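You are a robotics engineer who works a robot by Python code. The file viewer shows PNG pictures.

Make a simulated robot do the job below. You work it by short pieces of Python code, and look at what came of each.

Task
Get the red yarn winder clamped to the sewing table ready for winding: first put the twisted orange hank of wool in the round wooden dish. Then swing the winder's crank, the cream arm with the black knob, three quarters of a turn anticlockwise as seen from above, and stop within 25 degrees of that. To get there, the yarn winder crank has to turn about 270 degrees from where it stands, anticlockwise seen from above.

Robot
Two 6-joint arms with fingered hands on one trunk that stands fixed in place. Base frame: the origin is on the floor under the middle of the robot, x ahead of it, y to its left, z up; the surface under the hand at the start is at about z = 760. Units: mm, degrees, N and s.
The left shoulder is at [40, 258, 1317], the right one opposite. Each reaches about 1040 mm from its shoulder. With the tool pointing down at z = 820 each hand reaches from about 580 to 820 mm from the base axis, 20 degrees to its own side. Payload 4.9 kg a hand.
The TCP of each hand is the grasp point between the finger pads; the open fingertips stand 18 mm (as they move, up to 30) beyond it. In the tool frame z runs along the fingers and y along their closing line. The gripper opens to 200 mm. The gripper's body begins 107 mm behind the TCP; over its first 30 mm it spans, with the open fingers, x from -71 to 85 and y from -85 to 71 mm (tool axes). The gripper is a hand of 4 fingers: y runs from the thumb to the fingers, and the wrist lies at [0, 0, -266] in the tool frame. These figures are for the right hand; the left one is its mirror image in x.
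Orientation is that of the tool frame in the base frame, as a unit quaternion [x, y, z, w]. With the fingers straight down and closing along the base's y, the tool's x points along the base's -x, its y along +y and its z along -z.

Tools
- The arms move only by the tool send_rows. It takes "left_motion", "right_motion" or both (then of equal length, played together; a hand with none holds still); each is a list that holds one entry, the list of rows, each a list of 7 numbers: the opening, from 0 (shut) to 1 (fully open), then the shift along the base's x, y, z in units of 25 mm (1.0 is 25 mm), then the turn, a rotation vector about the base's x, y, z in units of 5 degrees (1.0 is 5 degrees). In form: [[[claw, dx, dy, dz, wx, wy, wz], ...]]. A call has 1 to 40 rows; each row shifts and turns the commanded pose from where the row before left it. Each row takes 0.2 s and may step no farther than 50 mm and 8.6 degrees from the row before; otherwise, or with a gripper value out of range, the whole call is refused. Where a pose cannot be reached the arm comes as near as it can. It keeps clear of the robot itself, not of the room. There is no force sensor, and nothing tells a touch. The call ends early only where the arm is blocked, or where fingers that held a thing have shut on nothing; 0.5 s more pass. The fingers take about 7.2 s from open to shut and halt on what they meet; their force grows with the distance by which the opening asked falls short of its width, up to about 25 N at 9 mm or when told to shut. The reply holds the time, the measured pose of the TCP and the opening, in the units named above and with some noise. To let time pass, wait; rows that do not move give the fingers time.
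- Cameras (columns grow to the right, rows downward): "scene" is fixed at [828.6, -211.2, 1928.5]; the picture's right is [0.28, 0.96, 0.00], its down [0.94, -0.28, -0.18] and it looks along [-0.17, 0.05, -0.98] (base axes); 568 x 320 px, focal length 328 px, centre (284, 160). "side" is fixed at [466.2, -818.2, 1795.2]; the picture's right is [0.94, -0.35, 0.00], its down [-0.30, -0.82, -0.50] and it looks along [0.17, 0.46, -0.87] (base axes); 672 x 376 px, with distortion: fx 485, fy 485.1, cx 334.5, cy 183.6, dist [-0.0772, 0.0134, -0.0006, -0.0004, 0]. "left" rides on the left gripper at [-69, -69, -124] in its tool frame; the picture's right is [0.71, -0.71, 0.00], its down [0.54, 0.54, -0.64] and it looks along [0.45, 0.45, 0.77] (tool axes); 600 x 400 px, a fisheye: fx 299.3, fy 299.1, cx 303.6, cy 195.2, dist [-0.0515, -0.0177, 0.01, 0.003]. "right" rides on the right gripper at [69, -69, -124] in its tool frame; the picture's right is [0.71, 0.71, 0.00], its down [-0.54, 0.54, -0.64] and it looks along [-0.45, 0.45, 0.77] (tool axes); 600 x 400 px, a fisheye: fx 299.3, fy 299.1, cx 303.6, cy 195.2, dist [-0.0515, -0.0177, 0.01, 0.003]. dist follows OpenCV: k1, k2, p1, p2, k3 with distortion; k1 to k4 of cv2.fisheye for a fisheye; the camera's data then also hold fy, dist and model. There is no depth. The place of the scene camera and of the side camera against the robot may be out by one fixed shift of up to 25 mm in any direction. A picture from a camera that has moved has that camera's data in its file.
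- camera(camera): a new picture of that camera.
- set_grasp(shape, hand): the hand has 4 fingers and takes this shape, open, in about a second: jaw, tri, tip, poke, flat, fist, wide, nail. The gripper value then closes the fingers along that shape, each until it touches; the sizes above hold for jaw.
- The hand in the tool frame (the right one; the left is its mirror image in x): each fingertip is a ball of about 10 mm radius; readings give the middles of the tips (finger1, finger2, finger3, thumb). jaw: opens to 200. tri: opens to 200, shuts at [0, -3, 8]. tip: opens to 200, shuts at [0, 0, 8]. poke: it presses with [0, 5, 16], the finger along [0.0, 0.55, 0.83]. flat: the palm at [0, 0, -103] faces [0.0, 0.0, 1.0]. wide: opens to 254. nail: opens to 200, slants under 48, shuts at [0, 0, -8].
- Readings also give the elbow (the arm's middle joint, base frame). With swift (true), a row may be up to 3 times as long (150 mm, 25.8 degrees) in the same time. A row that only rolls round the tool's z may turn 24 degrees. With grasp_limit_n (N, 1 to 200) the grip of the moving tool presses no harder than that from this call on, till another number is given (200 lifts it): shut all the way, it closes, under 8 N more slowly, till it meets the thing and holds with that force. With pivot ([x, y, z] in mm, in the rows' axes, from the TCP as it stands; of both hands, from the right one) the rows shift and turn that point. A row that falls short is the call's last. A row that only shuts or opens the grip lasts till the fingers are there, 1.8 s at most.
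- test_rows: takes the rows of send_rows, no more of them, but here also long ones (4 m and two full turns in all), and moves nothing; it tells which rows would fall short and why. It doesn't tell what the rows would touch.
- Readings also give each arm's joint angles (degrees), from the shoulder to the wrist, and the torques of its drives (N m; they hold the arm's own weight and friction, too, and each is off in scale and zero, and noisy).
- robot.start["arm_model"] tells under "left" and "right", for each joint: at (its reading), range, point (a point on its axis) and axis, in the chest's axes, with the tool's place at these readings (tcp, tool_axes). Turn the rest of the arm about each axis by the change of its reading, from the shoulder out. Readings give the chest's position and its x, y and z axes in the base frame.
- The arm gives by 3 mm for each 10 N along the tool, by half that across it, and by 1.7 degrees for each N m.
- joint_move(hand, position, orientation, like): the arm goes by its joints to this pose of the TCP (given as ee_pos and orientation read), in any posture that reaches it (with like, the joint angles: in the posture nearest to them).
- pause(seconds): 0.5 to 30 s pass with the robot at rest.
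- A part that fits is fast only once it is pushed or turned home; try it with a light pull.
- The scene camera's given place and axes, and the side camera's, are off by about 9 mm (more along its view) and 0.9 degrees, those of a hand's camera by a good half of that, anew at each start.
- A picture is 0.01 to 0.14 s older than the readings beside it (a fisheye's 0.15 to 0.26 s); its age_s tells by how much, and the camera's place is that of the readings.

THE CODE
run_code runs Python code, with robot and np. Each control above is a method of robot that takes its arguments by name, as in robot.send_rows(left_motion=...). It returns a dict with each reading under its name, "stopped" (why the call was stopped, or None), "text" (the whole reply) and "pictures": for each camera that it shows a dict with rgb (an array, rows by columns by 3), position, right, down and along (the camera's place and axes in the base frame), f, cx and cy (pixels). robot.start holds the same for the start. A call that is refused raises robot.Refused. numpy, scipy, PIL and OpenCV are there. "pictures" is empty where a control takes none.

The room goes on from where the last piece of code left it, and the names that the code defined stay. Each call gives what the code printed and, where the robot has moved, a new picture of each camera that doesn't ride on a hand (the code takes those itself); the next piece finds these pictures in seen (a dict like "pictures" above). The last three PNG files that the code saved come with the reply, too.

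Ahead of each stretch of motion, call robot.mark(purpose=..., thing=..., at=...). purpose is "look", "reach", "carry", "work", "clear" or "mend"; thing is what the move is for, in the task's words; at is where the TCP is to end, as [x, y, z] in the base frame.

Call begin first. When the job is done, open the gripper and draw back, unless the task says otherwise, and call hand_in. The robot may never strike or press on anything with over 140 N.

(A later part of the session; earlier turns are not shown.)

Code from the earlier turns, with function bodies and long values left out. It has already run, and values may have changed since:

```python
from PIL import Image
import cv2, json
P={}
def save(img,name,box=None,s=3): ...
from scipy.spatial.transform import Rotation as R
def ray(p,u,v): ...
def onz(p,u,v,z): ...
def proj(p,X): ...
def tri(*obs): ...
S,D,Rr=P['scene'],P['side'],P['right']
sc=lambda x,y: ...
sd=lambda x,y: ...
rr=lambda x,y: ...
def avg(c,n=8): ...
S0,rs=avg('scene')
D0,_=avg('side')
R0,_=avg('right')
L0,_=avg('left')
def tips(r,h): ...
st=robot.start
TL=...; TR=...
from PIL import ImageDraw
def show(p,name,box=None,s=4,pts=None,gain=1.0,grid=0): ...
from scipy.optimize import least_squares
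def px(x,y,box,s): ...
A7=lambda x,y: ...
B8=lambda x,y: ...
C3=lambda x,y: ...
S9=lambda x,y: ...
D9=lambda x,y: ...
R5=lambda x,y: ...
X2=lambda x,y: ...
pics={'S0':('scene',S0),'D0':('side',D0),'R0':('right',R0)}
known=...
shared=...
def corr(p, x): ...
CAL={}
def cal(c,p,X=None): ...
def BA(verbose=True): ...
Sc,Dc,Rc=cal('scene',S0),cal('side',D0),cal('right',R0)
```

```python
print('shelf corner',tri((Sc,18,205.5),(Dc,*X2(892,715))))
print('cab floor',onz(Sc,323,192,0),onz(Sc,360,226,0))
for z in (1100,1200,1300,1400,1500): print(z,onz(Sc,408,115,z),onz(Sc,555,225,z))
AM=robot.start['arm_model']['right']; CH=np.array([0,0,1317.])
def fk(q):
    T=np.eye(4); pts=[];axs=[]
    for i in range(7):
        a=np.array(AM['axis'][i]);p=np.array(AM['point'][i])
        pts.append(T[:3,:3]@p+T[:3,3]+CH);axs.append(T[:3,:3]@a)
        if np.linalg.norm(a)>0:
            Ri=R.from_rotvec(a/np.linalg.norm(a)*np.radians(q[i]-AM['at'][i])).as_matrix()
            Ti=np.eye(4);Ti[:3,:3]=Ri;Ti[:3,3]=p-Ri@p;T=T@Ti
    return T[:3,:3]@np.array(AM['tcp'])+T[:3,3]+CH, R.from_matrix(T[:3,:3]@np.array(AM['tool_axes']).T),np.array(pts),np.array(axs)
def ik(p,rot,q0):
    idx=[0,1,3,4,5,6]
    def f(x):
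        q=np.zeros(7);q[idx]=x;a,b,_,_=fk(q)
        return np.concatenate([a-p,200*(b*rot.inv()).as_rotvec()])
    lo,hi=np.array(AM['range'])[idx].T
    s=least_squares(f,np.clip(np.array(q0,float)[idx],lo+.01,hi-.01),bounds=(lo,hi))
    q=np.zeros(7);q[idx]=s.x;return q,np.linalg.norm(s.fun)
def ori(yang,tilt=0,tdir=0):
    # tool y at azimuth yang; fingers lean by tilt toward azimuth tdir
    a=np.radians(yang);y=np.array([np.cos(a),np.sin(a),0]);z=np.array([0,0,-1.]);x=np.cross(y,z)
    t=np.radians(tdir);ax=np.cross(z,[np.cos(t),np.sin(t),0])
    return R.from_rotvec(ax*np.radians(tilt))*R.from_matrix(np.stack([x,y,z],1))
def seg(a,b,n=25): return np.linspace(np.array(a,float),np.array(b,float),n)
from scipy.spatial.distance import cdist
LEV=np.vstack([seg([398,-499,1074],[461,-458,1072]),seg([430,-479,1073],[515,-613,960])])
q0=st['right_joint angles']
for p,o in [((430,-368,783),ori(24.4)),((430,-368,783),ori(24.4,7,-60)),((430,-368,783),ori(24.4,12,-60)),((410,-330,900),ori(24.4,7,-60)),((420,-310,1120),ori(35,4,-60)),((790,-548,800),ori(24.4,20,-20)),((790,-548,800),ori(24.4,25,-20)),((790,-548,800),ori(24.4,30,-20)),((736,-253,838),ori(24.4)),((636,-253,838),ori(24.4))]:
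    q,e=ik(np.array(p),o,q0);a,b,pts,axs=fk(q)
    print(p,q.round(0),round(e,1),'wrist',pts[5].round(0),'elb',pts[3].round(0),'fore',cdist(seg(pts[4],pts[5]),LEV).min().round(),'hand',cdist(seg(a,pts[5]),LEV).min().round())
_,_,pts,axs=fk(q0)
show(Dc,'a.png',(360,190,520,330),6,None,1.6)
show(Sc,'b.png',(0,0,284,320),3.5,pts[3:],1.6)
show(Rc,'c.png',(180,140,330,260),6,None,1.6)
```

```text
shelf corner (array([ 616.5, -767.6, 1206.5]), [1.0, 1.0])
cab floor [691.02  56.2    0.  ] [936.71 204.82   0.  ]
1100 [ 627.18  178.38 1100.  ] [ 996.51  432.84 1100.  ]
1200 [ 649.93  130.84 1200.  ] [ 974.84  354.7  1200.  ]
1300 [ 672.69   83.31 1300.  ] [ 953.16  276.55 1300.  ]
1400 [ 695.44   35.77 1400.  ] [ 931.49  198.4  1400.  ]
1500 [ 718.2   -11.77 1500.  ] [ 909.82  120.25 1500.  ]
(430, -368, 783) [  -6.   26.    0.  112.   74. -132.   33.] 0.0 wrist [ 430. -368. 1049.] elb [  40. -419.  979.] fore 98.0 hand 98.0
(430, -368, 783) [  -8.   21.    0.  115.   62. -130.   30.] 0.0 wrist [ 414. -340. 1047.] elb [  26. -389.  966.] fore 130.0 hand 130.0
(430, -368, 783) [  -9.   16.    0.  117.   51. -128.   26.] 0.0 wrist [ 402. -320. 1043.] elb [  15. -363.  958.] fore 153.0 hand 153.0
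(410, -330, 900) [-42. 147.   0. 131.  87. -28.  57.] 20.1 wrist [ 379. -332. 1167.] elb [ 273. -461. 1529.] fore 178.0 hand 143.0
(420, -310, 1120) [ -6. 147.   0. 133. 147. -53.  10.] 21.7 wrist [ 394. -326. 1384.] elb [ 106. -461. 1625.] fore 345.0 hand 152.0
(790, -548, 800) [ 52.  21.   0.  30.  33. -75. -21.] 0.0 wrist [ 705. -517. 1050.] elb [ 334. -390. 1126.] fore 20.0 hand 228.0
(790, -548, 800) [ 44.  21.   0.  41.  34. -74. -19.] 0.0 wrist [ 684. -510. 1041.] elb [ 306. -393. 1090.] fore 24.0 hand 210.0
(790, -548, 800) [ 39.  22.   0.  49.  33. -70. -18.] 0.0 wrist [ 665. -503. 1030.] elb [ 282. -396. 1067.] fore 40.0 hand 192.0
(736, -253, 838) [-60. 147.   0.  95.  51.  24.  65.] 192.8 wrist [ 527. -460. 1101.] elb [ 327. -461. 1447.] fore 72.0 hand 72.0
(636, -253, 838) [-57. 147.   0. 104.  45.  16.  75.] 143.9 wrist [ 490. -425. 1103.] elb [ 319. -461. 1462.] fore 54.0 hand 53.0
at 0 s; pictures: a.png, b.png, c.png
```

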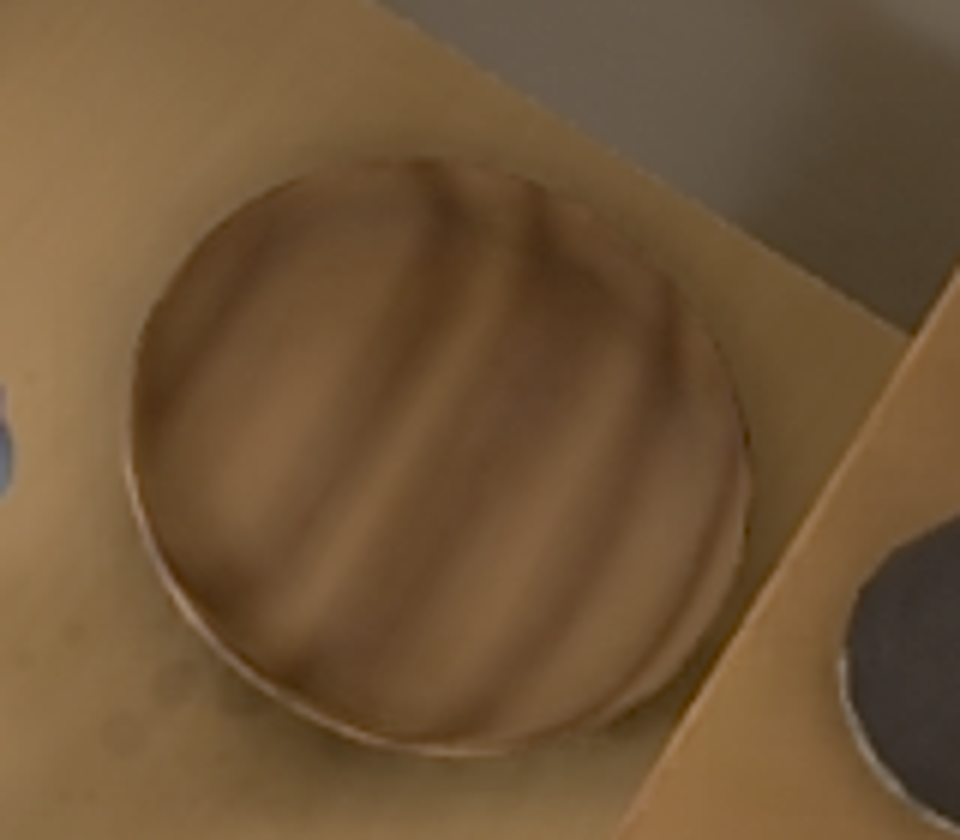

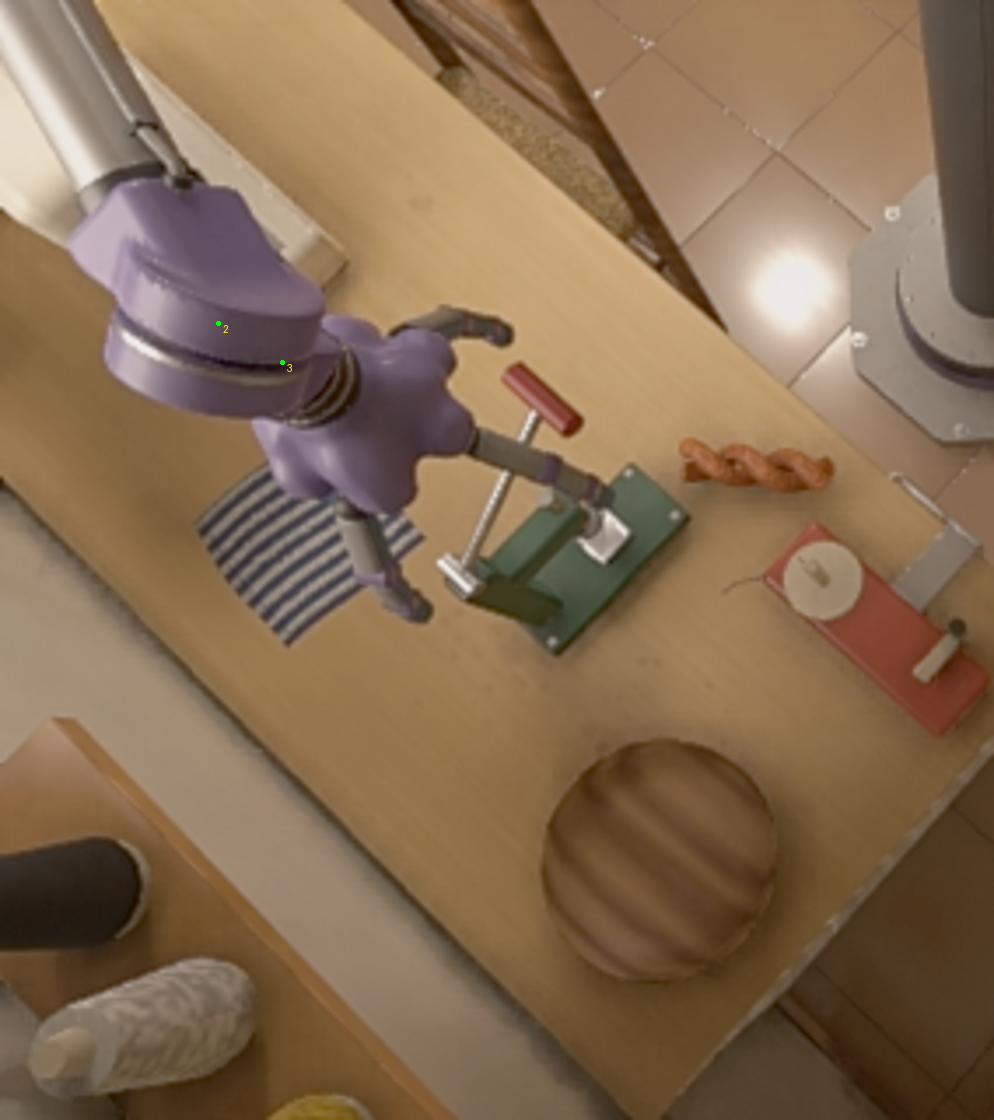

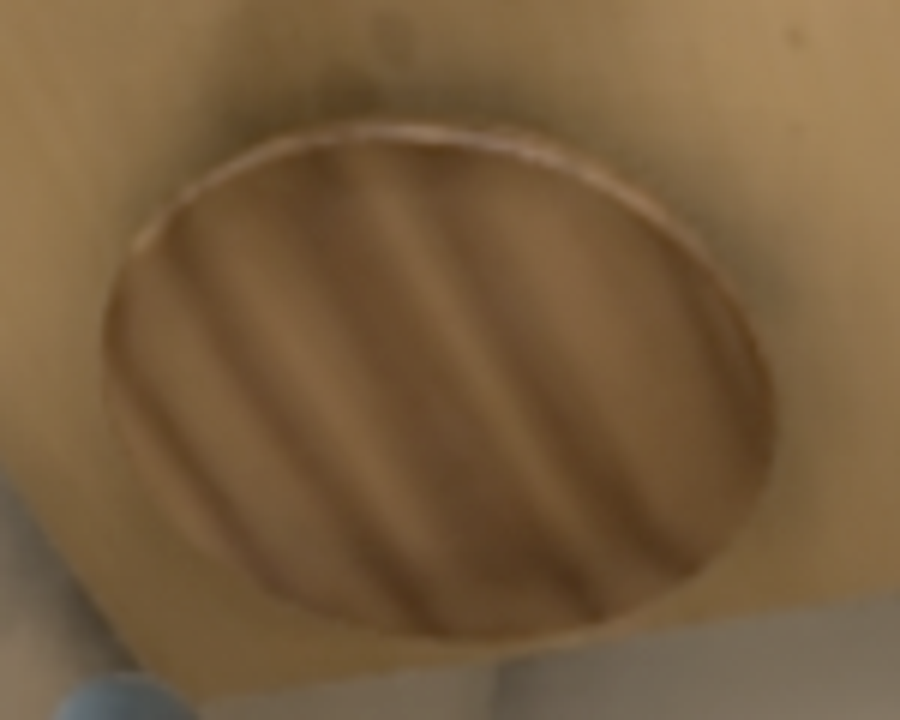

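```python
# dish rim fit
D6=lambda x,y:px(x,y,(360,190),6); R6=lambda x,y:px(x,y,(180,140),6); S5=lambda x,y:px(x,y,(120,80),5)
rim=[(Dc,D6(*a)) for a in [(127,440),(165,295),(290,182),(430,157),(560,190),(680,290),(747,450),(735,570),(470,755),(330,730),(200,630)]]+[(Rc,R6(*a)) for a in [(102,350),(135,245),(250,155),(400,120),(570,155),(710,255),(776,420),(720,555),(600,622),(450,638),(290,598),(150,490)]]+[(Sc,S5(*a)) for a in [(175,830),(345,655),(512,820),(345,1002),(225,708),(465,708),(225,950),(463,950)]]
s=least_squares(lambda x:[np.linalg.norm(onz(p,*uv,x[2])[:2]-x[:2])-x[3] for p,uv in rim],[790,-548,790,120]);print('dish',s.x,s.fun.round(1))
def handpts(r_tip=110):
    P_=[]
    for a in (0,90,180,270):
        c,s_=np.cos(np.radians(a)),np.sin(np.radians(a))
        kn=max(r_tip+3,0.5*r_tip+55)
        for (r0,z0),(r1,z1) in [((r_tip,8),(kn,-45)),((kn,-45),(52,-118))]:
            for t in np.linspace(0,1,6):
                r=r0+(r1-r0)*t;P_.append((r*c,r*s_,z0+(z1-z0)*t,10 if (t==0 and z0==8) else 13))
    P_+=[(0,0,-140,72),(0,0,-200,45),(0,0,-260,62),(69,-69,-124,20)]
    return np.array(P_)
PRESS=np.vstack([np.c_[seg([402,-497,1074],[456,-461,1072]),np.full(25,13)],np.c_[seg([430,-479,1073],[515,-613,960]),np.full(25,7)],np.c_[seg([515,-613,950],[515,-613,780]),np.full(25,26)],np.c_[seg([515,-613,900],[455,-520,900]),np.full(25,26)],[[455,-520,945,12]]])
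def clear(q,r_tip=110):
    a,b,pts,axs=fk(q);H=handpts(r_tip);X=a+b.apply(H[:,:3])
    ch=(cdist(X,PRESS[:,:3])-H[:,3:4]-PRESS[:,3]).min()
    d=(pts[5]-pts[4]);d/=np.linalg.norm(d)
    cf=(cdist(seg(pts[4]-130*d,pts[5],50),PRESS[:,:3])-PRESS[:,3]).min()
    return ch,cf
qd=[5,20,0,115,60,-130,30]
for p,o in [((440,-350,880),ori(24.4,12,-40)),((440,-330,950),ori(24.4,20,-30)),((470,-300,1000),ori(24.4,25,-20)),((520,-300,1050),ori(24.4,30,-20))]:
    q1,e=ik(np.array(p),o,qd);print(p,q1.round(),round(e,1))
    for t in np.linspace(0,1,11):
        q=np.array(q0)*(1-t)+q1*t;a,b,pts,_=fk(q);print('   ',a.round(),b.apply([0,0,1]),pts[5].round(),np.round(clear(q)))
show(L0,'a.png',None,2,None,1.4)
```

```text
dish [ 788.63 -545.9   790.38  113.93] [-0.  -0.7  0.5  0.9  0.9 -1.2 -1.9 -1.7 -0.1  1.4  0.6  1.2  0.8 -0.3  1.3  0.5 -1.  -0.9  1.5  0.4 -0.3  0.1  1.5 -0.4 -0.9  0.   0.8  1.1 -3.7 -3.7  3.4]
(440, -350, 880) [  -4.   21.    0.  127.   74. -148.   45.] 0.0
    [ 477. -543. 1104.] [-0. -0. -1.] [ 477. -543. 1370.] [  9. 295.]
    [ 457. -542. 1058.] [-0.04 -0.   -1.  ] [ 467. -542. 1324.] [ 17. 248.]
    [ 443. -534. 1016.] [-0.06 -0.01 -1.  ] [ 458. -532. 1281.] [ 12. 203.]
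    [ 433. -521.  977.] [-0.06 -0.02 -1.  ] [ 450. -516. 1242.] [-26. 161.]
    [ 427. -503.  944.] [-0.05 -0.03 -1.  ] [ 441. -494. 1209.] [-63. 123.]
    [ 426. -480.  916.] [-0.03 -0.05 -1.  ] [ 433. -468. 1182.] [-68.  92.]
    [ 427. -455.  895.] [ 0.   -0.06 -1.  ] [ 426. -438. 1161.] [-38.  77.]
    [ 431. -428.  882.] [ 0.04 -0.08 -1.  ] [ 419. -407. 1146.] [-10.  82.]
    [ 435. -400.  875.] [ 0.09 -0.09 -0.99] [ 412. -375. 1138.] [ 15. 103.]
    [ 438. -374.  874.] [ 0.13 -0.11 -0.99] [ 405. -344. 1136.] [ 28. 129.]
    [ 440. -350.  880.] [ 0.16 -0.13 -0.98] [ 398. -314. 1140.] [ 38. 158.]
(440, -330, 950) [  -3.   15.    0.  137.   75. -159.   51.] 0.0
    [ 477. -543. 1104.] [-0. -0. -1.] [ 477. -543. 1370.] [  9. 295.]
    [ 452. -536. 1055.] [-0.05 -0.   -1.  ] [ 465. -535. 1321.] [ 24. 244.]
    [ 433. -522. 1012.] [-0.08 -0.01 -1.  ] [ 454. -519. 1277.] [  4. 197.]
    [ 422. -502.  976.] [-0.08 -0.02 -1.  ] [ 443. -495. 1241.] [-39. 156.]
    [ 417. -478.  947.] [-0.06 -0.04 -1.  ] [ 432. -466. 1212.] [-69. 124.]
    [ 418. -450.  926.] [-0.01 -0.06 -1.  ] [ 421. -434. 1192.] [-48. 106.]
    [ 423. -421.  915.] [ 0.05 -0.08 -1.  ] [ 410. -400. 1179.] [-18. 107.]
    [ 429. -393.  912.] [ 0.11 -0.1  -0.99] [ 399. -367. 1175.] [ 10. 125.]
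    [ 436. -367.  918.] [ 0.18 -0.12 -0.98] [ 387. -336. 1178.] [ 36. 153.]
    [ 440. -346.  932.] [ 0.25 -0.14 -0.96] [ 375. -308. 1186.] [ 46. 185.]
    [ 440. -330.  950.] [ 0.3  -0.17 -0.94] [ 361. -285. 1200.] [ 37. 217.]
(470, -300, 1000) [   3.    2.    0.  139.   67. -164.   45.] 1.0
    [ 477. -543. 1104.] [-0. -0. -1.] [ 477. -543. 1370.] [  9. 295.]
    [ 453. -534. 1053.] [-0.04  0.   -1.  ] [ 464. -535. 1319.] [ 23. 242.]
    [ 439. -517. 1009.] [-0.05 -0.   -1.  ] [ 453. -517. 1275.] [  1. 193.]
    [ 433. -492.  973.] [-0.04 -0.01 -1.  ] [ 443. -489. 1239.] [-42. 151.]
    [ 435. -462.  947.] [ 0.01 -0.03 -1.  ] [ 433. -455. 1212.] [-65. 120.]
    [ 442. -429.  931.] [ 0.07 -0.04 -1.  ] [ 424. -418. 1196.] [-41. 107.]
    [ 453. -395.  927.] [ 0.15 -0.05 -0.99] [ 414. -380. 1190.] [ -7. 116.]
    [ 464. -362.  935.] [ 0.23 -0.07 -0.97] [ 404. -344. 1193.] [ 26. 142.]
    [ 473. -335.  951.] [ 0.3  -0.09 -0.95] [ 392. -311. 1203.] [ 57. 177.]
    [ 475. -314.  974.] [ 0.36 -0.12 -0.92] [ 379. -283. 1220.] [ 63. 215.]
    [ 470. -300. 1000.] [ 0.4  -0.15 -0.9 ] [ 364. -261. 1240.] [ 50. 252.]
(520, -300, 1050) [  13.   -2.    0.  135.   60. -164.   40.] 1.3
    [ 477. -543. 1104.] [-0. -0. -1.] [ 477. -543. 1370.] [  9. 295.]
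    [ 459. -538. 1059.] [-0.02 -0.   -1.  ] [ 465. -538. 1324.] [ 17. 248.]
    [ 452. -524. 1019.] [-0.01 -0.01 -1.  ] [ 455. -522. 1284.] [ 11. 203.]
    [ 454. -501.  986.] [ 0.02 -0.02 -1.  ] [ 449. -496. 1252.] [-24. 163.]
    [ 465. -472.  964.] [ 0.08 -0.04 -1.  ] [ 444. -462. 1229.] [-53. 130.]
    [ 480. -439.  954.] [ 0.15 -0.06 -0.99] [ 439. -424. 1216.] [-49. 110.]
    [ 497. -405.  955.] [ 0.24 -0.07 -0.97] [ 434. -385. 1213.] [-15. 112.]
    [ 513. -371.  969.] [ 0.32 -0.1  -0.94] [ 428. -346. 1219.] [ 23. 134.]
    [ 524. -342.  991.] [ 0.39 -0.12 -0.91] [ 420. -310. 1233.] [ 50. 171.]
    [ 527. -318. 1019.] [ 0.45 -0.15 -0.88] [ 408. -279. 1254.] [ 75. 212.]
    [ 520. -300. 1049.] [ 0.47 -0.17 -0.86] [ 394. -253. 1279.] [ 92. 254.]
at 0 s; pictures: a.png
```

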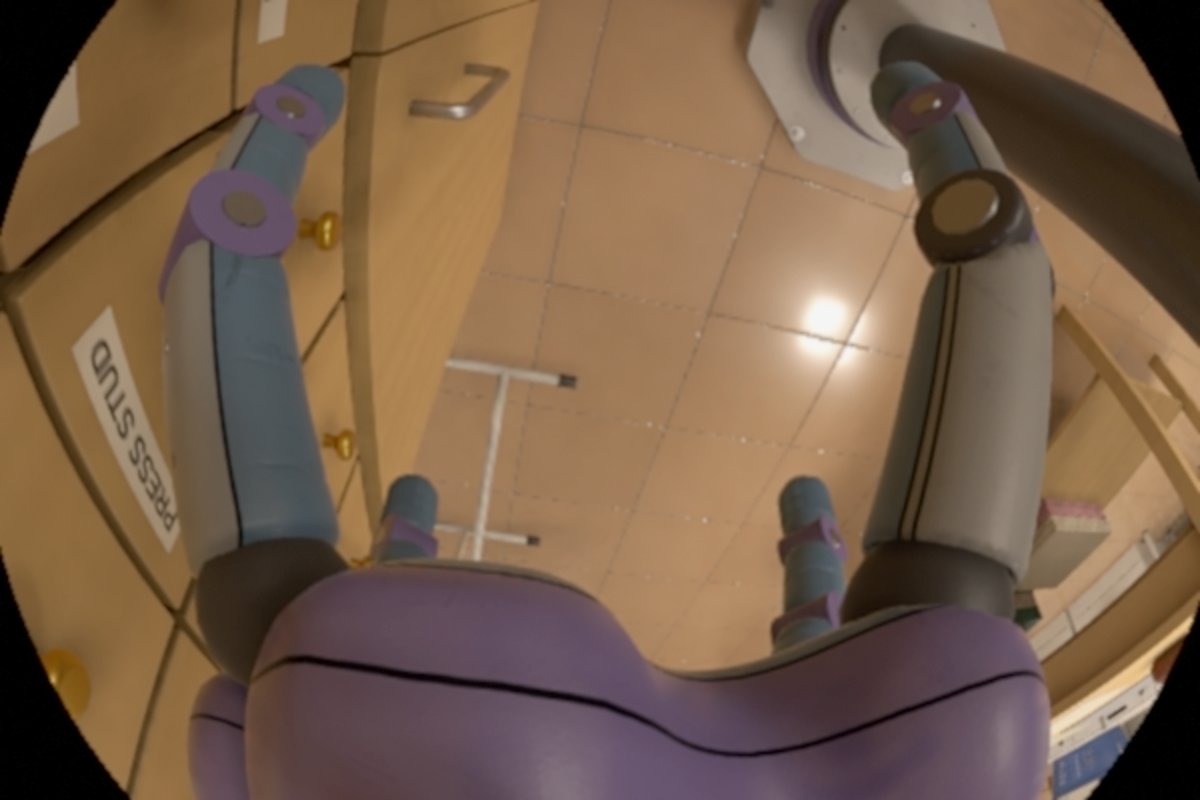

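```python
show(Sc,'a.png',(80,0,260,120),6,None,1.9)
show(Dc,'b.png',(0,216,240,376),4,None,1.6)
for uv in [(205,90),(190,75),(150,0),(130,0),(115,0),(170,50)]:
    print(uv,[onz(Sc,*uv,z)[:2].round() for z in (0,450,700,900)])
print('machine',onz(Sc,98,75,800))
print([onz(Dc,15,368,z).round() for z in (450,700,900)])
print([onz(Dc,0,362,z).round() for z in (450,700,900)])
# dish poses
for tilt in (15,20,25,30,35):
    for td in (-20,-40,-55,-70,-85):
        o=ori(td+45,tilt,td); p=np.array([782,-530,797.])
        q,e=ik(p,o,[45,20,0,40,30,-75,-20]);a,b,pts,_=fk(q)
        print(tilt,td,q.round(),round(e,1),pts[5].round(),np.round(clear(q,50)))
```

```text
(205, 90) [array([-122., -471.]), array([  97., -412.]), array([ 218., -379.]), array([ 315., -352.])]
(190, 75) [array([-247., -540.]), array([   1., -465.]), array([ 139., -423.]), array([ 249., -389.])]
(150, 0) [array([-845., -681.]), array([-458., -573.]), array([-243., -513.]), array([ -71., -465.])]
(130, 0) [array([-881., -810.]), array([-485., -671.]), array([-266., -595.]), array([ -90., -533.])]
(115, 0) [array([-908., -906.]), array([-506., -745.]), array([-283., -656.]), array([-104., -585.])]
(170, 50) [array([-451., -627.]), array([-156., -531.]), array([   8., -478.]), array([ 140., -436.])]
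machine [ 101.5  -735.41  800.  ]
[array([-284., -346.,  450.]), array([-145., -433.,  700.]), array([ -34., -503.,  900.])]
[array([-324., -316.,  450.]), array([-178., -409.,  700.]), array([ -60., -484.,  900.])]
15 -20 [ 56.  19.   0.  24.  32. -78. -21.] 0.0 [ 717. -506. 1054.] [147.  30.]
15 -40 [ 60.  17.   0.  17.  24. -76.   2.] 0.0 [ 729. -486. 1054.] [159.  54.]
15 -55 [ 64.  16.   0.  10.  17. -73.  18.] 4.5 [ 736. -472. 1054.] [169.  74.]
15 -70 [ 64.  15.   0.  10.  15. -75.  35.] 12.4 [ 739. -461. 1055.] [171.  80.]
15 -85 [ 64.  15.   0.  10.  14. -77.  51.] 21.8 [ 742. -455. 1056.] [163.  85.]
20 -20 [ 47.  20.   0.  38.  34. -79. -18.] 0.0 [ 697. -499. 1047.] [143.  18.]
20 -40 [ 49.  17.   0.  35.  25. -80.   6.] 0.0 [ 712. -472. 1047.] [158.  40.]
20 -55 [ 55.  15.   0.  25.  17. -79.  22.] 0.0 [ 730. -456. 1047.] [171.  60.]
20 -70 [ 64.  14.   0.  10.   9. -74.  38.] 6.1 [ 741. -443. 1047.] [178.  88.]
20 -85 [ 64.  13.   0.  10.   7. -77.  54.] 18.8 [ 744. -435. 1049.] [165.  93.]
25 -20 [ 41.  20.   0.  47.  34. -76. -17.] 0.0 [ 676. -492. 1038.] [132.  27.]
25 -40 [ 44.  17.   0.  44.  22. -79.   8.] 0.0 [ 696. -458. 1038.] [155.  48.]
25 -55 [ 49.  15.   0.  35.  14. -80.  25.] 0.0 [ 718. -438. 1038.] [170.  64.]
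25 -70 [ 63.  12.   0.  10.   2. -72.  42.] 0.8 [ 742. -424. 1038.] [184.  96.]
25 -85 [ 63.  12.   0.  10.   1. -76.  58.] 16.8 [ 745. -416. 1041.] [167. 102.]
30 -20 [ 36.  21.   0.  53.  32. -72. -16.] 0.0 [ 657. -485. 1027.] [118.  39.]
30 -40 [ 39.  17.   0.  50.  18. -76.   9.] 0.0 [ 680. -445. 1027.] [151.  60.]
30 -55 [ 44.  14.   0.  42.   9. -78.  27.] 0.0 [ 706. -421. 1027.] [169.  76.]
30 -70 [ 55.  11.   0.  23.   0. -77.  45.] 0.0 [ 737. -405. 1027.] [187.  94.]
30 -85 [ 63.  10.   0.  10.  -5. -76.  61.] 15.8 [ 745. -397. 1030.] [169. 110.]
35 -20 [ 31.  21.   0.  58.  30. -67. -16.] 0.0 [ 639. -478. 1015.] [106.  51.]
35 -40 [ 35.  16.   0.  54.  13. -72.  11.] 0.0 [ 665. -432. 1015.] [147.  73.]
35 -55 [ 41.  13.   0.  46.   4. -76.  29.] 0.0 [ 695. -405. 1015.] [168.  90.]
35 -70 [ 52.  10.   0.  28.  -5. -77.  48.] 0.0 [ 730. -387. 1015.] [186. 104.]
35 -85 [ 62.   9.   0.  10. -11. -75.  65.] 15.7 [ 744. -379. 1019.] [170. 119.]
at 0 s; pictures: a.png, b.png
```

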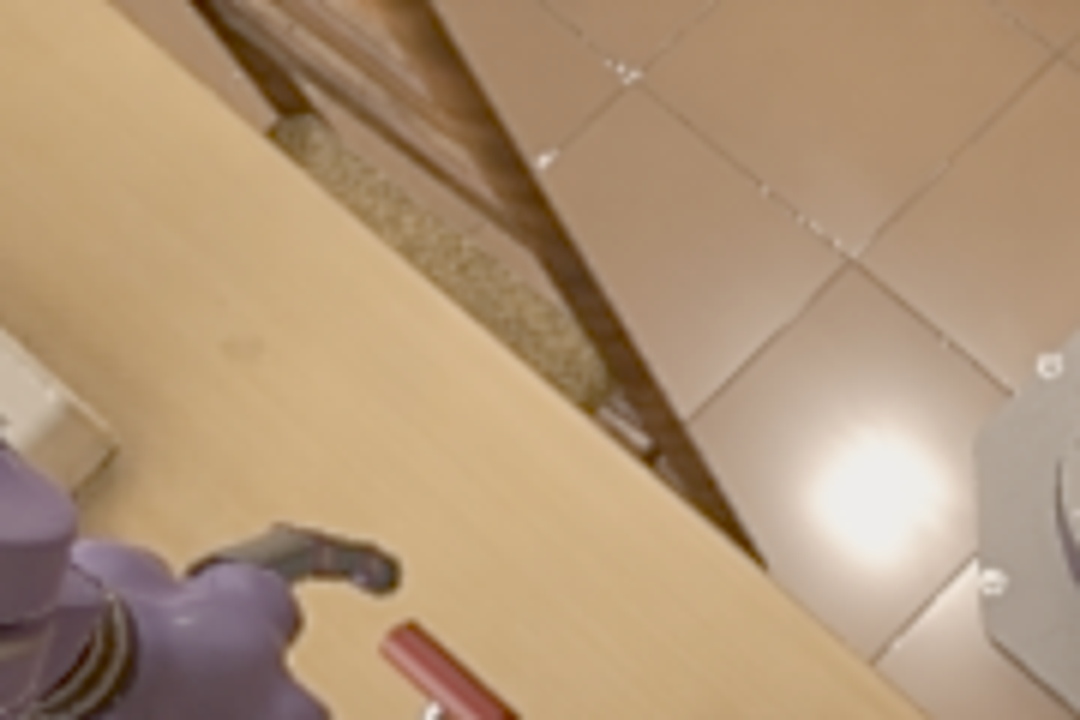

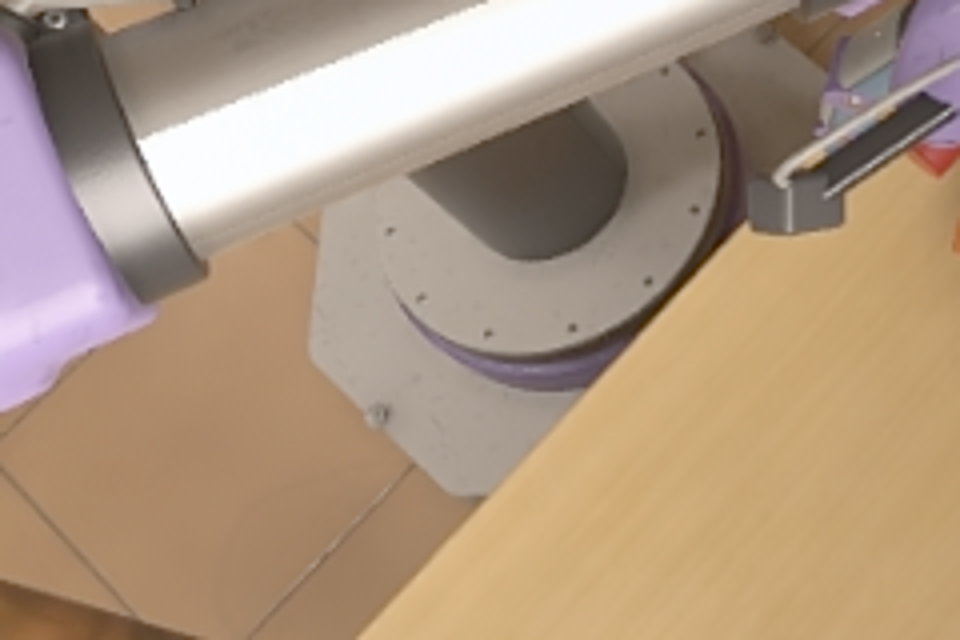

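```python
from scipy.optimize import minimize
idx=[0,1,3,4,5,6]
def full(x): q=np.zeros(7);q[idx]=x;return q
def evalp(qv,qg,n=13):
    out=[]
    for t in np.linspace(0,1,n):
        q=qv*(1-t)+qg*t;a,b,pts,_=fk(q);out.append((a,b,pts,clear(q,75)))
    return out
p0=np.array(st['right_ee_pos']);o0=R.from_quat(st['right_orientation'])
G=np.array([425,-340,885.]);oG=ori(24.4,10,-55)
qg,e=ik(G,oG,qd);print(qg,e,clear(qg,75))
best=[]
for x in (300,320,340,360):
  for y in (-440,-410,-380,-360,-340):
    for z in (1000,1060,1120):
      for tl,td in ((0,0),(8,60),(8,0)):
        o=ori(40,tl,td);qv,e=ik(np.array([x,y,z]),o,[-10,110,0,130,136,-92,0])
        if e>0.5 or qv[1]<95 or qv[1]>143: continue
        E=evalp(qv,qg,9);A=np.array([k[0] for k in E])
        best.append((round(min(k[3][0] for k in E)),round(np.linalg.norm(np.diff(A,axis=0),axis=1).sum()+np.linalg.norm(A[0]-p0)),(x,y,z,tl,td),qv.round(),round(min(k[2][3][0] for k in E))))
for b in sorted(best,key=lambda b:-b[0])[:50]: print(b)
```

```text
[  -3.43   16.66    0.    127.78   83.74 -164.     56.65] 0.7155851666155421 (np.float64(69.6852064076803), np.float64(170.3796957446652))
(18, 429, (360, -340, 1000, 0, 0), array([-18., 122.,   0., 139., 114., -64.,  29.]), 39)
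(8, 527, (340, -340, 1120, 0, 0), array([  10.,  101.,    0.,  141.,  138., -106.,   44.]), 51)
(-1, 487, (360, -360, 1120, 0, 0), array([   9.,   99.,    0.,  137.,  138., -109.,   41.]), 51)
(-2, 453, (360, -340, 1060, 0, 0), array([ -6., 118.,   0., 139., 126., -76.,  29.]), 51)
(-6, 507, (360, -340, 1120, 0, 0), array([  2., 124.,   0., 138., 139., -79.,  25.]), 51)
at 0 s; pictures: none, as the robot has not moved
```

```python
import time
def desc(q,r=75):
    a,b,pts,_=fk(q);z=b.apply([0,0,1]);y=b.apply([0,1,0])
    return f"{a.round()} tilt {np.degrees(np.arccos(-z[2])):.0f} to {np.degrees(np.arctan2(z[1],z[0])):.0f} yaz {np.degrees(np.arctan2(y[1],y[0])):.0f} wr {pts[5].round()} el {pts[3].round()} cl {np.round(clear(q,r))} q {q.round()}"
GR=np.array([432,-363,785.]);oGR=ori(24.4,7,-60)
def cost2(x):
    q=full(x);E=evalp(np.array(q0),q,9);A=np.array([k[0] for k in E])
    need=np.array([0,25,35,40,40,40,40,40,40])
    c=np.array([clear(np.array(q0)*(1-t)+q*t,110)[0] for t in np.linspace(0,1,9)])
    L=np.linalg.norm(np.diff(A,axis=0),axis=1).sum()+np.linalg.norm(A[-1]-G)
    rot=np.degrees((E[-1][1]*o0.inv()).magnitude()+(oG*E[-1][1].inv()).magnitude())
    return L+2*rot+(np.maximum(need-c,0)**2).sum()+max(0,-340-A[-1][1])**2
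bnd=[(-60,160),(0,60),(10,140),(-160,160),(-158,158),(-170,170)]
t=time.time()
s=minimize(cost2,[30,10,125,60,-150,40],bounds=bnd,method='L-BFGS-B',options=dict(maxiter=40));print(s.fun,time.time()-t)
for t in np.linspace(0,1,9): print(desc(np.array(q0)*(1-t)+full(s.x)*t,110))
def cost1(x):
    qv=full(x[:6]);qq=full(x[6:]);E=evalp(qv,qq,7);A=np.array([k[0] for k in E])
    c=np.array([k[3][0] for k in E])
    L=np.linalg.norm(np.diff(A,axis=0),axis=1).sum()+np.linalg.norm(A[-1]-GR)+np.linalg.norm(A[0]-[430,-400,1130])
    rot=np.degrees((E[0][1]*o0.inv()).magnitude()+sum((E[i+1][1]*E[i][1].inv()).magnitude() for i in range(6))+(oGR*E[-1][1].inv()).magnitude())
    return L+2*rot+(np.maximum(45-c,0)**2).sum()+max(0,890-A[-1][2])**2
bv=[(-60,160),(108,142),(10,141),(-160,160),(-158,158),(-170,170)]
s1=minimize(cost1,[-10,120,139,120,-70,30,-3,16,127,70,-150,50],bounds=bv+bnd,method='L-BFGS-B',options=dict(maxiter=50));print(s1.fun)
for t in np.linspace(0,1,9): print(desc(full(s1.x[:6])*(1-t)+full(s1.x[6:])*t))
```

```text
787.7867506750736 4.999644756317139
[ 477. -543. 1104.] tilt 0 to -95 yaz 63 wr [ 477. -543. 1370.] el [  90. -606. 1446.] cl [  9. 295.] q [ -8. 111.   0. 104. 136. -92. -22.]
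[ 468. -520. 1111.] tilt 3 to 77 yaz 61 wr [ 465. -536. 1377.] el [  76. -619. 1411.] cl [ 30. 298.] q [ -2. 105.   0. 107. 137. -99. -15.]
[ 464. -496. 1121.] tilt 7 to 72 yaz 60 wr [ 455. -525. 1385.] el [  69. -627. 1374.] cl [ 54. 300.] q [   4.   98.    0.  110.  138. -105.   -8.]
[ 464. -471. 1133.] tilt 9 to 66 yaz 60 wr [ 446. -510. 1395.] el [  70. -631. 1335.] cl [ 52. 301.] q [  10.   92.    0.  112.  138. -111.   -1.]
[ 466. -445. 1148.] tilt 12 to 58 yaz 61 wr [ 437. -492. 1408.] el [  79. -630. 1298.] cl [ 38. 299.] q [  15.   86.    0.  115.  139. -118.    6.]
[ 471. -419. 1167.] tilt 15 to 51 yaz 62 wr [ 428. -472. 1424.] el [  96. -625. 1264.] cl [ 39. 293.] q [  21.   79.    0.  118.  139. -124.   13.]
[ 478. -393. 1190.] tilt 18 to 43 yaz 64 wr [ 417. -450. 1442.] el [ 119. -615. 1233.] cl [ 54. 282.] q [  27.   73.    0.  120.  140. -130.   20.]
[ 486. -368. 1217.] tilt 22 to 36 yaz 66 wr [ 404. -427. 1463.] el [ 148. -600. 1209.] cl [ 78. 262.] q [  33.   66.    0.  123.  141. -137.   27.]
[ 493. -342. 1250.] tilt 28 to 30 yaz 69 wr [ 386. -404. 1485.] el [ 182. -581. 1191.] cl [108. 234.] q [  38.   60.    0.  126.  141. -143.   34.]
2864.347469643894
[ 264. -575. 1028.] tilt 64 to -98 yaz -24 wr [ 297. -339. 1144.] el [ 138. -613. 1386.] cl [ 45. 185.] q [ -39.  108.    0.  141.  160.  158. -140.]
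[ 203. -547.  964.] tilt 55 to -110 yaz -49 wr [ 276. -343. 1117.] el [  84. -630. 1317.] cl [ 88. 185.] q [ -41.   94.    0.  141.  160.  158. -124.]
[ 143. -503.  911.] tilt 47 to -124 yaz -74 wr [ 253. -343. 1092.] el [  23. -627. 1252.] cl [139. 200.] q [ -44.   81.    0.  141.  160.  158. -109.]
[  87. -446.  871.] tilt 42 to -143 yaz -99 wr [ 229. -338. 1068.] el [ -42. -603. 1195.] cl [161. 222.] q [-47.  68.   0. 141. 160. 158. -93.]
[  38. -378.  845.] tilt 40 to -163 yaz -122 wr [ 204. -329. 1047.] el [-105. -560. 1149.] cl [189. 249.] q [-49.  54.   0. 140. 160. 158. -77.]
[   1. -303.  833.] tilt 42 to 176 yaz -144 wr [ 179. -315. 1030.] el [-164. -500. 1117.] cl [220. 278.] q [-52.  40.   0. 140. 160. 158. -62.]
[ -23. -226.  834.] tilt 47 to 158 yaz -166 wr [ 156. -298. 1017.] el [-212. -428. 1098.] cl [251. 308.] q [-55.  27.   0. 140. 160. 158. -46.]
[ -32. -149.  846.] tilt 53 to 142 yaz 170 wr [ 136. -279. 1007.] el [-248. -345. 1094.] cl [281. 337.] q [-57.  14.   0. 140. 160. 158. -31.]
[-24. -79. 867.] tilt 60 to 129 yaz 139 wr [ 119. -258. 1001.] el [-267. -258. 1102.] cl [308. 364.] q [-60.   0.   0. 140. 160. 158. -15.]
at 0 s; pictures: none, as the robot has not moved
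```

```python
def cem(f,x0,sg,b,it=40,n=60,seed=0):
    rg=np.random.default_rng(seed);m=np.array(x0,float);C=np.diag(np.array(sg,float)**2);lo,hi=np.array(b).T;bx,bf=m,f(m)
    for i in range(it):
        X=np.clip(rg.multivariate_normal(m,C,n),lo,hi);F=np.array([f(x) for x in X]);o=np.argsort(F)[:n//4]
        if F[o[0]]<bf: bx,bf=X[o[0]],F[o[0]]
        d=X[o]-m;C=.75*C+.25*d.T@d/len(o);m=X[o].mean(0)
    return bx,bf
t=time.time()
x1,f1=cem(cost1,[-18,122,139,114,-64,29,-3,16,127,70,-150,50],[6]*12,bv+bnd,it=50,n=48);print(f1,time.time()-t)
for t in np.linspace(0,1,9): print(desc(full(x1[:6])*(1-t)+full(x1[6:])*t))
def torows(poses,p,o):
    rows=[]
    for c,pp,oo in poses:
        rows.append([float(c),*((np.array(pp)-p)/25).tolist(),*(np.degrees((oo*o.inv()).as_rotvec())/5).tolist()]);p,o=np.array(pp),oo
    return rows
qa=np.array([15,86,0,115,139,-118,6.]);qb=np.array([15,20,0,135,100,-155,50.])
qs=[np.array(q0)*(1-t)+qa*t for t in np.linspace(0,1,7)[1:]]+[qa*(1-t)+qb*t for t in np.linspace(0,1,14)[1:]]
print(robot.test_rows(right_motion=[torows([(1,*fk(q)[:2]) for q in qs],p0,o0)]))
```

```text
461.6474224617867 10.75364351272583
[ 373. -356.  960.] tilt 5 to -9 yaz 44 wr [ 351. -352. 1225.] el [ 113. -613. 1412.] cl [ 45. 200.] q [-22. 108.   0. 138.  99. -71.  31.]
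[ 371. -361.  955.] tilt 5 to -13 yaz 42 wr [ 349. -356. 1219.] el [  95. -625. 1370.] cl [ 45. 194.] q [-21. 101.   0. 138.  98. -79.  33.]
[ 371. -366.  948.] tilt 5 to -17 yaz 41 wr [ 347. -358. 1213.] el [  78. -631. 1326.] cl [ 46. 188.] q [-20.  93.   0. 138.  97. -86.  36.]
[ 371. -368.  942.] tilt 6 to -20 yaz 39 wr [ 345. -359. 1206.] el [  62. -630. 1281.] cl [ 48. 182.] q [-19.  86.   0. 138.  96. -94.  38.]
[ 371. -370.  935.] tilt 6 to -24 yaz 38 wr [ 344. -358. 1199.] el [  49. -624. 1236.] cl [ 51. 176.] q [ -18.   78.    0.  138.   95. -101.   41.]
[ 372. -369.  928.] tilt 7 to -26 yaz 36 wr [ 343. -355. 1192.] el [  37. -611. 1192.] cl [ 53. 171.] q [ -17.   71.    0.  137.   94. -109.   43.]
[ 374. -367.  922.] tilt 8 to -29 yaz 34 wr [ 343. -350. 1186.] el [  27. -593. 1149.] cl [ 56. 168.] q [ -16.   64.    0.  137.   92. -117.   46.]
[ 376. -364.  917.] tilt 8 to -31 yaz 33 wr [ 343. -344. 1180.] el [  20. -569. 1108.] cl [ 60. 168.] q [ -14.   56.    0.  137.   91. -124.   48.]
[ 378. -359.  912.] tilt 9 to -33 yaz 31 wr [ 343. -337. 1174.] el [  15. -539. 1071.] cl [ 65. 171.] q [ -13.   49.    0.  137.   90. -132.   50.]
{'stopped': None, 'text': "right hand would fall short: row 5 (row 5: the arm can't take that pose from this posture; short by 9.0 mm and 1.0 degrees; another posture of the arm reaches the last pose)\nright fingertips at the last pose, as now bent (base frame): [[455.0, -162.0, 1046.0], [591.0, -182.0, 1116.0], [587.0, -332.0, 1081.0], [450.0, -313.0, 1011.0]]", 'right hand would fall short': "row 5 (row 5: the arm can't take that pose from this posture; short by 9.0 mm and 1.0 degrees; another posture of the arm reaches the last pose)", 'right fingertips at the last pose, as now bent (base frame)': [[455.0, -162.0, 1046.0], [591.0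, -182.0, 1116.0], [587.0, -332.0, 1081.0], [450.0, -313.0, 1011.0]], 'pictures': {}}
at 0 s; pictures: scene, side
```

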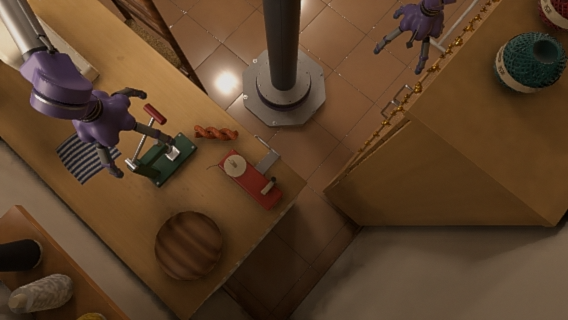

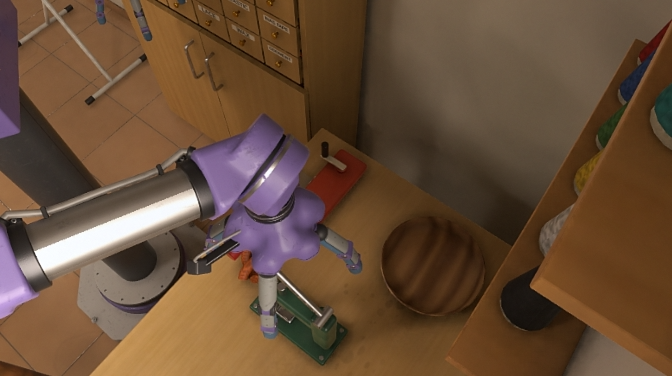

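```python
def cost1b(x):
    qv=full(x[:6]);qq=full(x[6:]);E=evalp(qv,qq,7);A=np.array([k[0] for k in E])
    c=np.array([k[3][0] for k in E])
    L=np.linalg.norm(np.diff(A,axis=0),axis=1).sum()+np.linalg.norm(A[-1]-GR)+np.linalg.norm(A[0]-[400,-370,1125])
    rot=np.degrees((E[0][1]*o0.inv()).magnitude()+sum((E[i+1][1]*E[i][1].inv()).magnitude() for i in range(6))+1.5*(oGR*E[-1][1].inv()).magnitude())
    return L+2*rot+(np.maximum(45-c,0)**2).sum()+(885-A[-1][2])**2+max(0,1020-A[0][2])**2
bv=[(-60,160),(115,140),(10,140),(-160,160),(-158,158),(-170,170)];bg=[(-60,160),(0,35),(10,140),(-160,160),(-155,155),(-170,170)]
x1,f1=cem(cost1b,[-18,118,139,114,-64,29,-8,25,130,75,-148,50],[3]*12,bv+bg,it=120,n=48);print(f1)
for t in np.linspace(0,1,9): print(desc(full(x1[:6])*(1-t)+full(x1[6:])*t))
```

```text
461.61390999379313
[ 365. -339. 1020.] tilt 2 to 81 yaz 61 wr [ 364. -348. 1285.] el [ 107. -596. 1463.] cl [ 52. 245.] q [-13. 115.   0. 138. 118. -72.   7.]
[ 364. -346. 1004.] tilt 2 to 76 yaz 59 wr [ 362. -355. 1269.] el [  94. -619. 1404.] cl [ 45. 228.] q [-13. 105.   0. 138. 114. -81.  13.]
[ 365. -352.  986.] tilt 2 to 54 yaz 56 wr [ 359. -360. 1252.] el [  79. -630. 1341.] cl [ 44. 213.] q [-13.  95.   0. 138. 110. -90.  19.]
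[ 367. -356.  968.] tilt 2 to 27 yaz 53 wr [ 356. -361. 1233.] el [  64. -630. 1278.] cl [ 45. 194.] q [-13.  85.   0. 137. 106. -99.  25.]
[ 369. -358.  949.] tilt 3 to 5 yaz 49 wr [ 354. -360. 1215.] el [  50. -619. 1215.] cl [ 51. 178.] q [ -13.   75.    0.  137.  102. -108.   31.]
[ 371. -359.  931.] tilt 5 to -10 yaz 44 wr [ 351. -355. 1196.] el [  35. -596. 1156.] cl [ 55. 167.] q [ -13.   65.    0.  137.   98. -117.   36.]
[ 372. -357.  914.] tilt 6 to -21 yaz 39 wr [ 348. -347. 1179.] el [  22. -564. 1101.] cl [ 61. 164.] q [ -14.   55.    0.  136.   95. -126.   42.]
[ 372. -353.  899.] tilt 7 to -32 yaz 33 wr [ 345. -336. 1163.] el [  10. -522. 1053.] cl [ 71. 168.] q [ -14.   45.    0.  136.   91. -135.   48.]
[ 369. -346.  885.] tilt 8 to -43 yaz 27 wr [ 343. -322. 1149.] el [  -1. -472. 1012.] cl [ 75. 179.] q [ -14.   35.    0.  136.   87. -144.   54.]
at 0 s; pictures: none, as the robot has not moved
```

```python
from scipy.interpolate import CubicSpline, PchipInterpolator
from scipy.spatial.transform import Slerp
qv=np.array([-13,117,0,138,118,-70,14.])
WP=[np.array(q0)]
for p,o in [((462,-515,1135),ori(62)),((410,-425,1138),ori(60,2,80)),((366,-345,1095),ori(57,3,80))]:
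    q,e=ik(np.array(p),o,WP[-1]+[0,5,0,5,0,0,0]);print(e,desc(q,100));WP.append(q)
WP.append(qv);print(desc(qv))
A=np.array([fk(q)[0] for q in WP]);u=np.r_[0,np.cumsum(np.linalg.norm(np.diff(A,axis=0),axis=1))]
cs=CubicSpline(u/u[-1],np.array(WP),bc_type='natural')
def ease(n):
    t=np.linspace(0,1,n+1)[1:];return .35*t+.65*(t*t*(3-2*t))
N=15;poses=[]
for i,t in enumerate(ease(N)):
    q=cs(t);c=1-.4*max(0,i-1)/(N-2);print(round(c,2),desc(q,10+100*c));poses.append((c,*fk(q)[:2]))
rows1=torows(poses,p0,o0)
print(robot.test_rows(right_motion=[rows1])['text'])
G=np.array([388,-350,870.]);oG=ori(24.4,8,-45)
qg,e=ik(G,oG,qd)
for t in np.linspace(0,1,9): print(desc(qv*(1-t)+qg*t))
```

```text
2.283950400771503e-13 [ 462. -515. 1135.] tilt 0 to 28 yaz 62 wr [ 462. -515. 1401.] el [  76. -608. 1446.] cl [ 44. 318.] q [ -2. 110.   0. 109. 139. -98. -14.]
0.744382579476974 [ 410. -425. 1138.] tilt 2 to 84 yaz 60 wr [ 409. -434. 1404.] el [  72. -631. 1325.] cl [ 46. 306.] q [  13.   90.    0.  124.  142. -124.   19.]
3.738157414191522e-13 [ 366. -345. 1095.] tilt 3 to 80 yaz 57 wr [ 364. -359. 1360.] el [  85. -625. 1257.] cl [ 40. 270.] q [  11.   80.    0.  137.  139. -128.   38.]
[ 370. -340. 1023.] tilt 2 to 56 yaz 54 wr [ 365. -347. 1288.] el [ 110. -591. 1475.] cl [ 41. 247.] q [-13. 117.   0. 138. 118. -70.  14.]
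1.0 [ 474. -537. 1112.] tilt 0 to -60 yaz 63 wr [ 474. -536. 1378.] el [  87. -606. 1448.] cl [ 18. 301.] q [ -6. 111.   0. 105. 137. -94. -20.]
1.0 [ 470. -527. 1124.] tilt 0 to -55 yaz 63 wr [ 469. -527. 1389.] el [  83. -606. 1449.] cl [ 32. 310.] q [ -4. 111.   0. 107. 138. -96. -18.]
0.97 [ 462. -515. 1135.] tilt 0 to 121 yaz 62 wr [ 462. -515. 1401.] el [  76. -608. 1446.] cl [ 48. 318.] q [ -2. 110.   0. 109. 139. -98. -14.]
0.94 [ 450. -499. 1143.] tilt 0 to 118 yaz 61 wr [ 451. -501. 1409.] el [  69. -613. 1434.] cl [ 66. 324.] q [   2.  108.    0.  112.  140. -103.   -8.]
0.91 [ 437. -478. 1146.] tilt 1 to 114 yaz 60 wr [ 439. -483. 1412.] el [  64. -621. 1409.] cl [ 71. 325.] q [   6.  104.    0.  115.  141. -108.   -1.]
0.88 [ 423. -454. 1144.] tilt 2 to 105 yaz 60 wr [ 425. -461. 1410.] el [  64. -628. 1372.] cl [ 55. 319.] q [  10.   98.    0.  120.  141. -115.    8.]
0.85 [ 411. -426. 1138.] tilt 2 to 85 yaz 60 wr [ 410. -435. 1404.] el [  71. -631. 1327.] cl [ 44. 307.] q [  13.   90.    0.  124.  142. -123.   18.]
0.82 [ 401. -397. 1130.] tilt 2 to 57 yaz 61 wr [ 395. -407. 1396.] el [  84. -628. 1281.] cl [ 37. 290.] q [  15.   83.    0.  129.  143. -131.   28.]
0.78 [ 392. -371. 1121.] tilt 3 to 43 yaz 61 wr [ 381. -382. 1386.] el [  94. -622. 1248.] cl [ 42. 274.] q [  16.   78.    0.  133.  143. -136.   35.]
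0.75 [ 379. -353. 1108.] tilt 3 to 52 yaz 59 wr [ 369. -365. 1373.] el [  93. -621. 1241.] cl [ 48. 268.] q [  14.   77.    0.  136.  141. -134.   39.]
0.72 [ 362. -344. 1090.] tilt 3 to 92 yaz 56 wr [ 363. -358. 1356.] el [  82. -627. 1266.] cl [ 50. 271.] q [  10.   81.    0.  138.  138. -126.   37.]
0.69 [ 352. -341. 1071.] tilt 4 to 123 yaz 53 wr [ 361. -356. 1336.] el [  73. -631. 1322.] cl [ 49. 275.] q [   3.   91.    0.  138.  132. -111.   32.]
0.66 [ 353. -342. 1051.] tilt 3 to 125 yaz 51 wr [ 362. -354. 1317.] el [  77. -624. 1387.] cl [ 42. 269.] q [ -3. 101.   0. 138. 126. -94.  25.]
0.63 [ 362. -341. 1035.] tilt 2 to 103 yaz 52 wr [ 364. -350. 1300.] el [  93. -608. 1441.] cl [ 40. 256.] q [ -9. 110.   0. 138. 121. -80.  18.]
0.6 [ 370. -340. 1023.] tilt 2 to 56 yaz 54 wr [ 365. -347. 1288.] el [ 110. -591. 1475.] cl [ 43. 247.] q [-13. 117.   0. 138. 118. -70.  14.]
right hand would fall short: row 7, 12 (row 7: the arm can't take that pose from this posture; short by 11.0 mm and 0.0 degrees; another posture of the arm reaches the last pose)
right fingertips at the last pose, as now bent (base frame): [[281.0, -277.0, 1015.0], [433.0, -252.0, 1019.0], [458.0, -404.0, 1015.0], [306.0, -430.0, 1011.0]]
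[ 370. -340. 1023.] tilt 2 to 56 yaz 54 wr [ 365. -347. 1288.] el [ 110. -591. 1475.] cl [ 41. 247.] q [-13. 117.   0. 138. 118. -70.  14.]
[ 374. -350. 1007.] tilt 2 to 42 yaz 53 wr [ 365. -358. 1272.] el [  95. -617. 1410.] cl [ 32. 229.] q [-13. 106.   0. 137. 113. -79.  19.]
[ 379. -359.  989.] tilt 3 to 26 yaz 51 wr [ 365. -365. 1254.] el [  79. -630. 1342.] cl [ 28. 210.] q [-13.  95.   0. 136. 109. -89.  23.]
[ 385. -365.  969.] tilt 5 to 12 yaz 48 wr [ 364. -369. 1234.] el [  64. -629. 1273.] cl [ 28. 189.] q [-12.  84.   0. 136. 104. -98.  28.]
[ 390. -369.  948.] tilt 6 to 0 yaz 44 wr [ 363. -369. 1213.] el [  49. -615. 1205.] cl [ 34. 168.] q [ -12.   73.    0.  135.  100. -107.   33.]
[ 393. -370.  927.] tilt 7 to -10 yaz 40 wr [ 363. -365. 1191.] el [  36. -589. 1141.] cl [ 37. 154.] q [ -12.   62.    0.  134.   95. -117.   37.]
[ 395. -367.  906.] tilt 8 to -20 yaz 35 wr [ 362. -356. 1170.] el [  24. -550. 1082.] cl [ 45. 148.] q [ -12.   51.    0.  133.   91. -126.   42.]
[ 393. -361.  887.] tilt 8 to -31 yaz 30 wr [ 362. -342. 1150.] el [  15. -500. 1032.] cl [ 53. 154.] q [ -12.   40.    0.  132.   86. -135.   47.]
[ 388. -350.  870.] tilt 8 to -45 yaz 25 wr [ 362. -324. 1133.] el [   8. -442.  992.] cl [ 61. 164.] q [ -11.   30.    0.  132.   82. -145.   51.]
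at 0 s; pictures: scene, side
```

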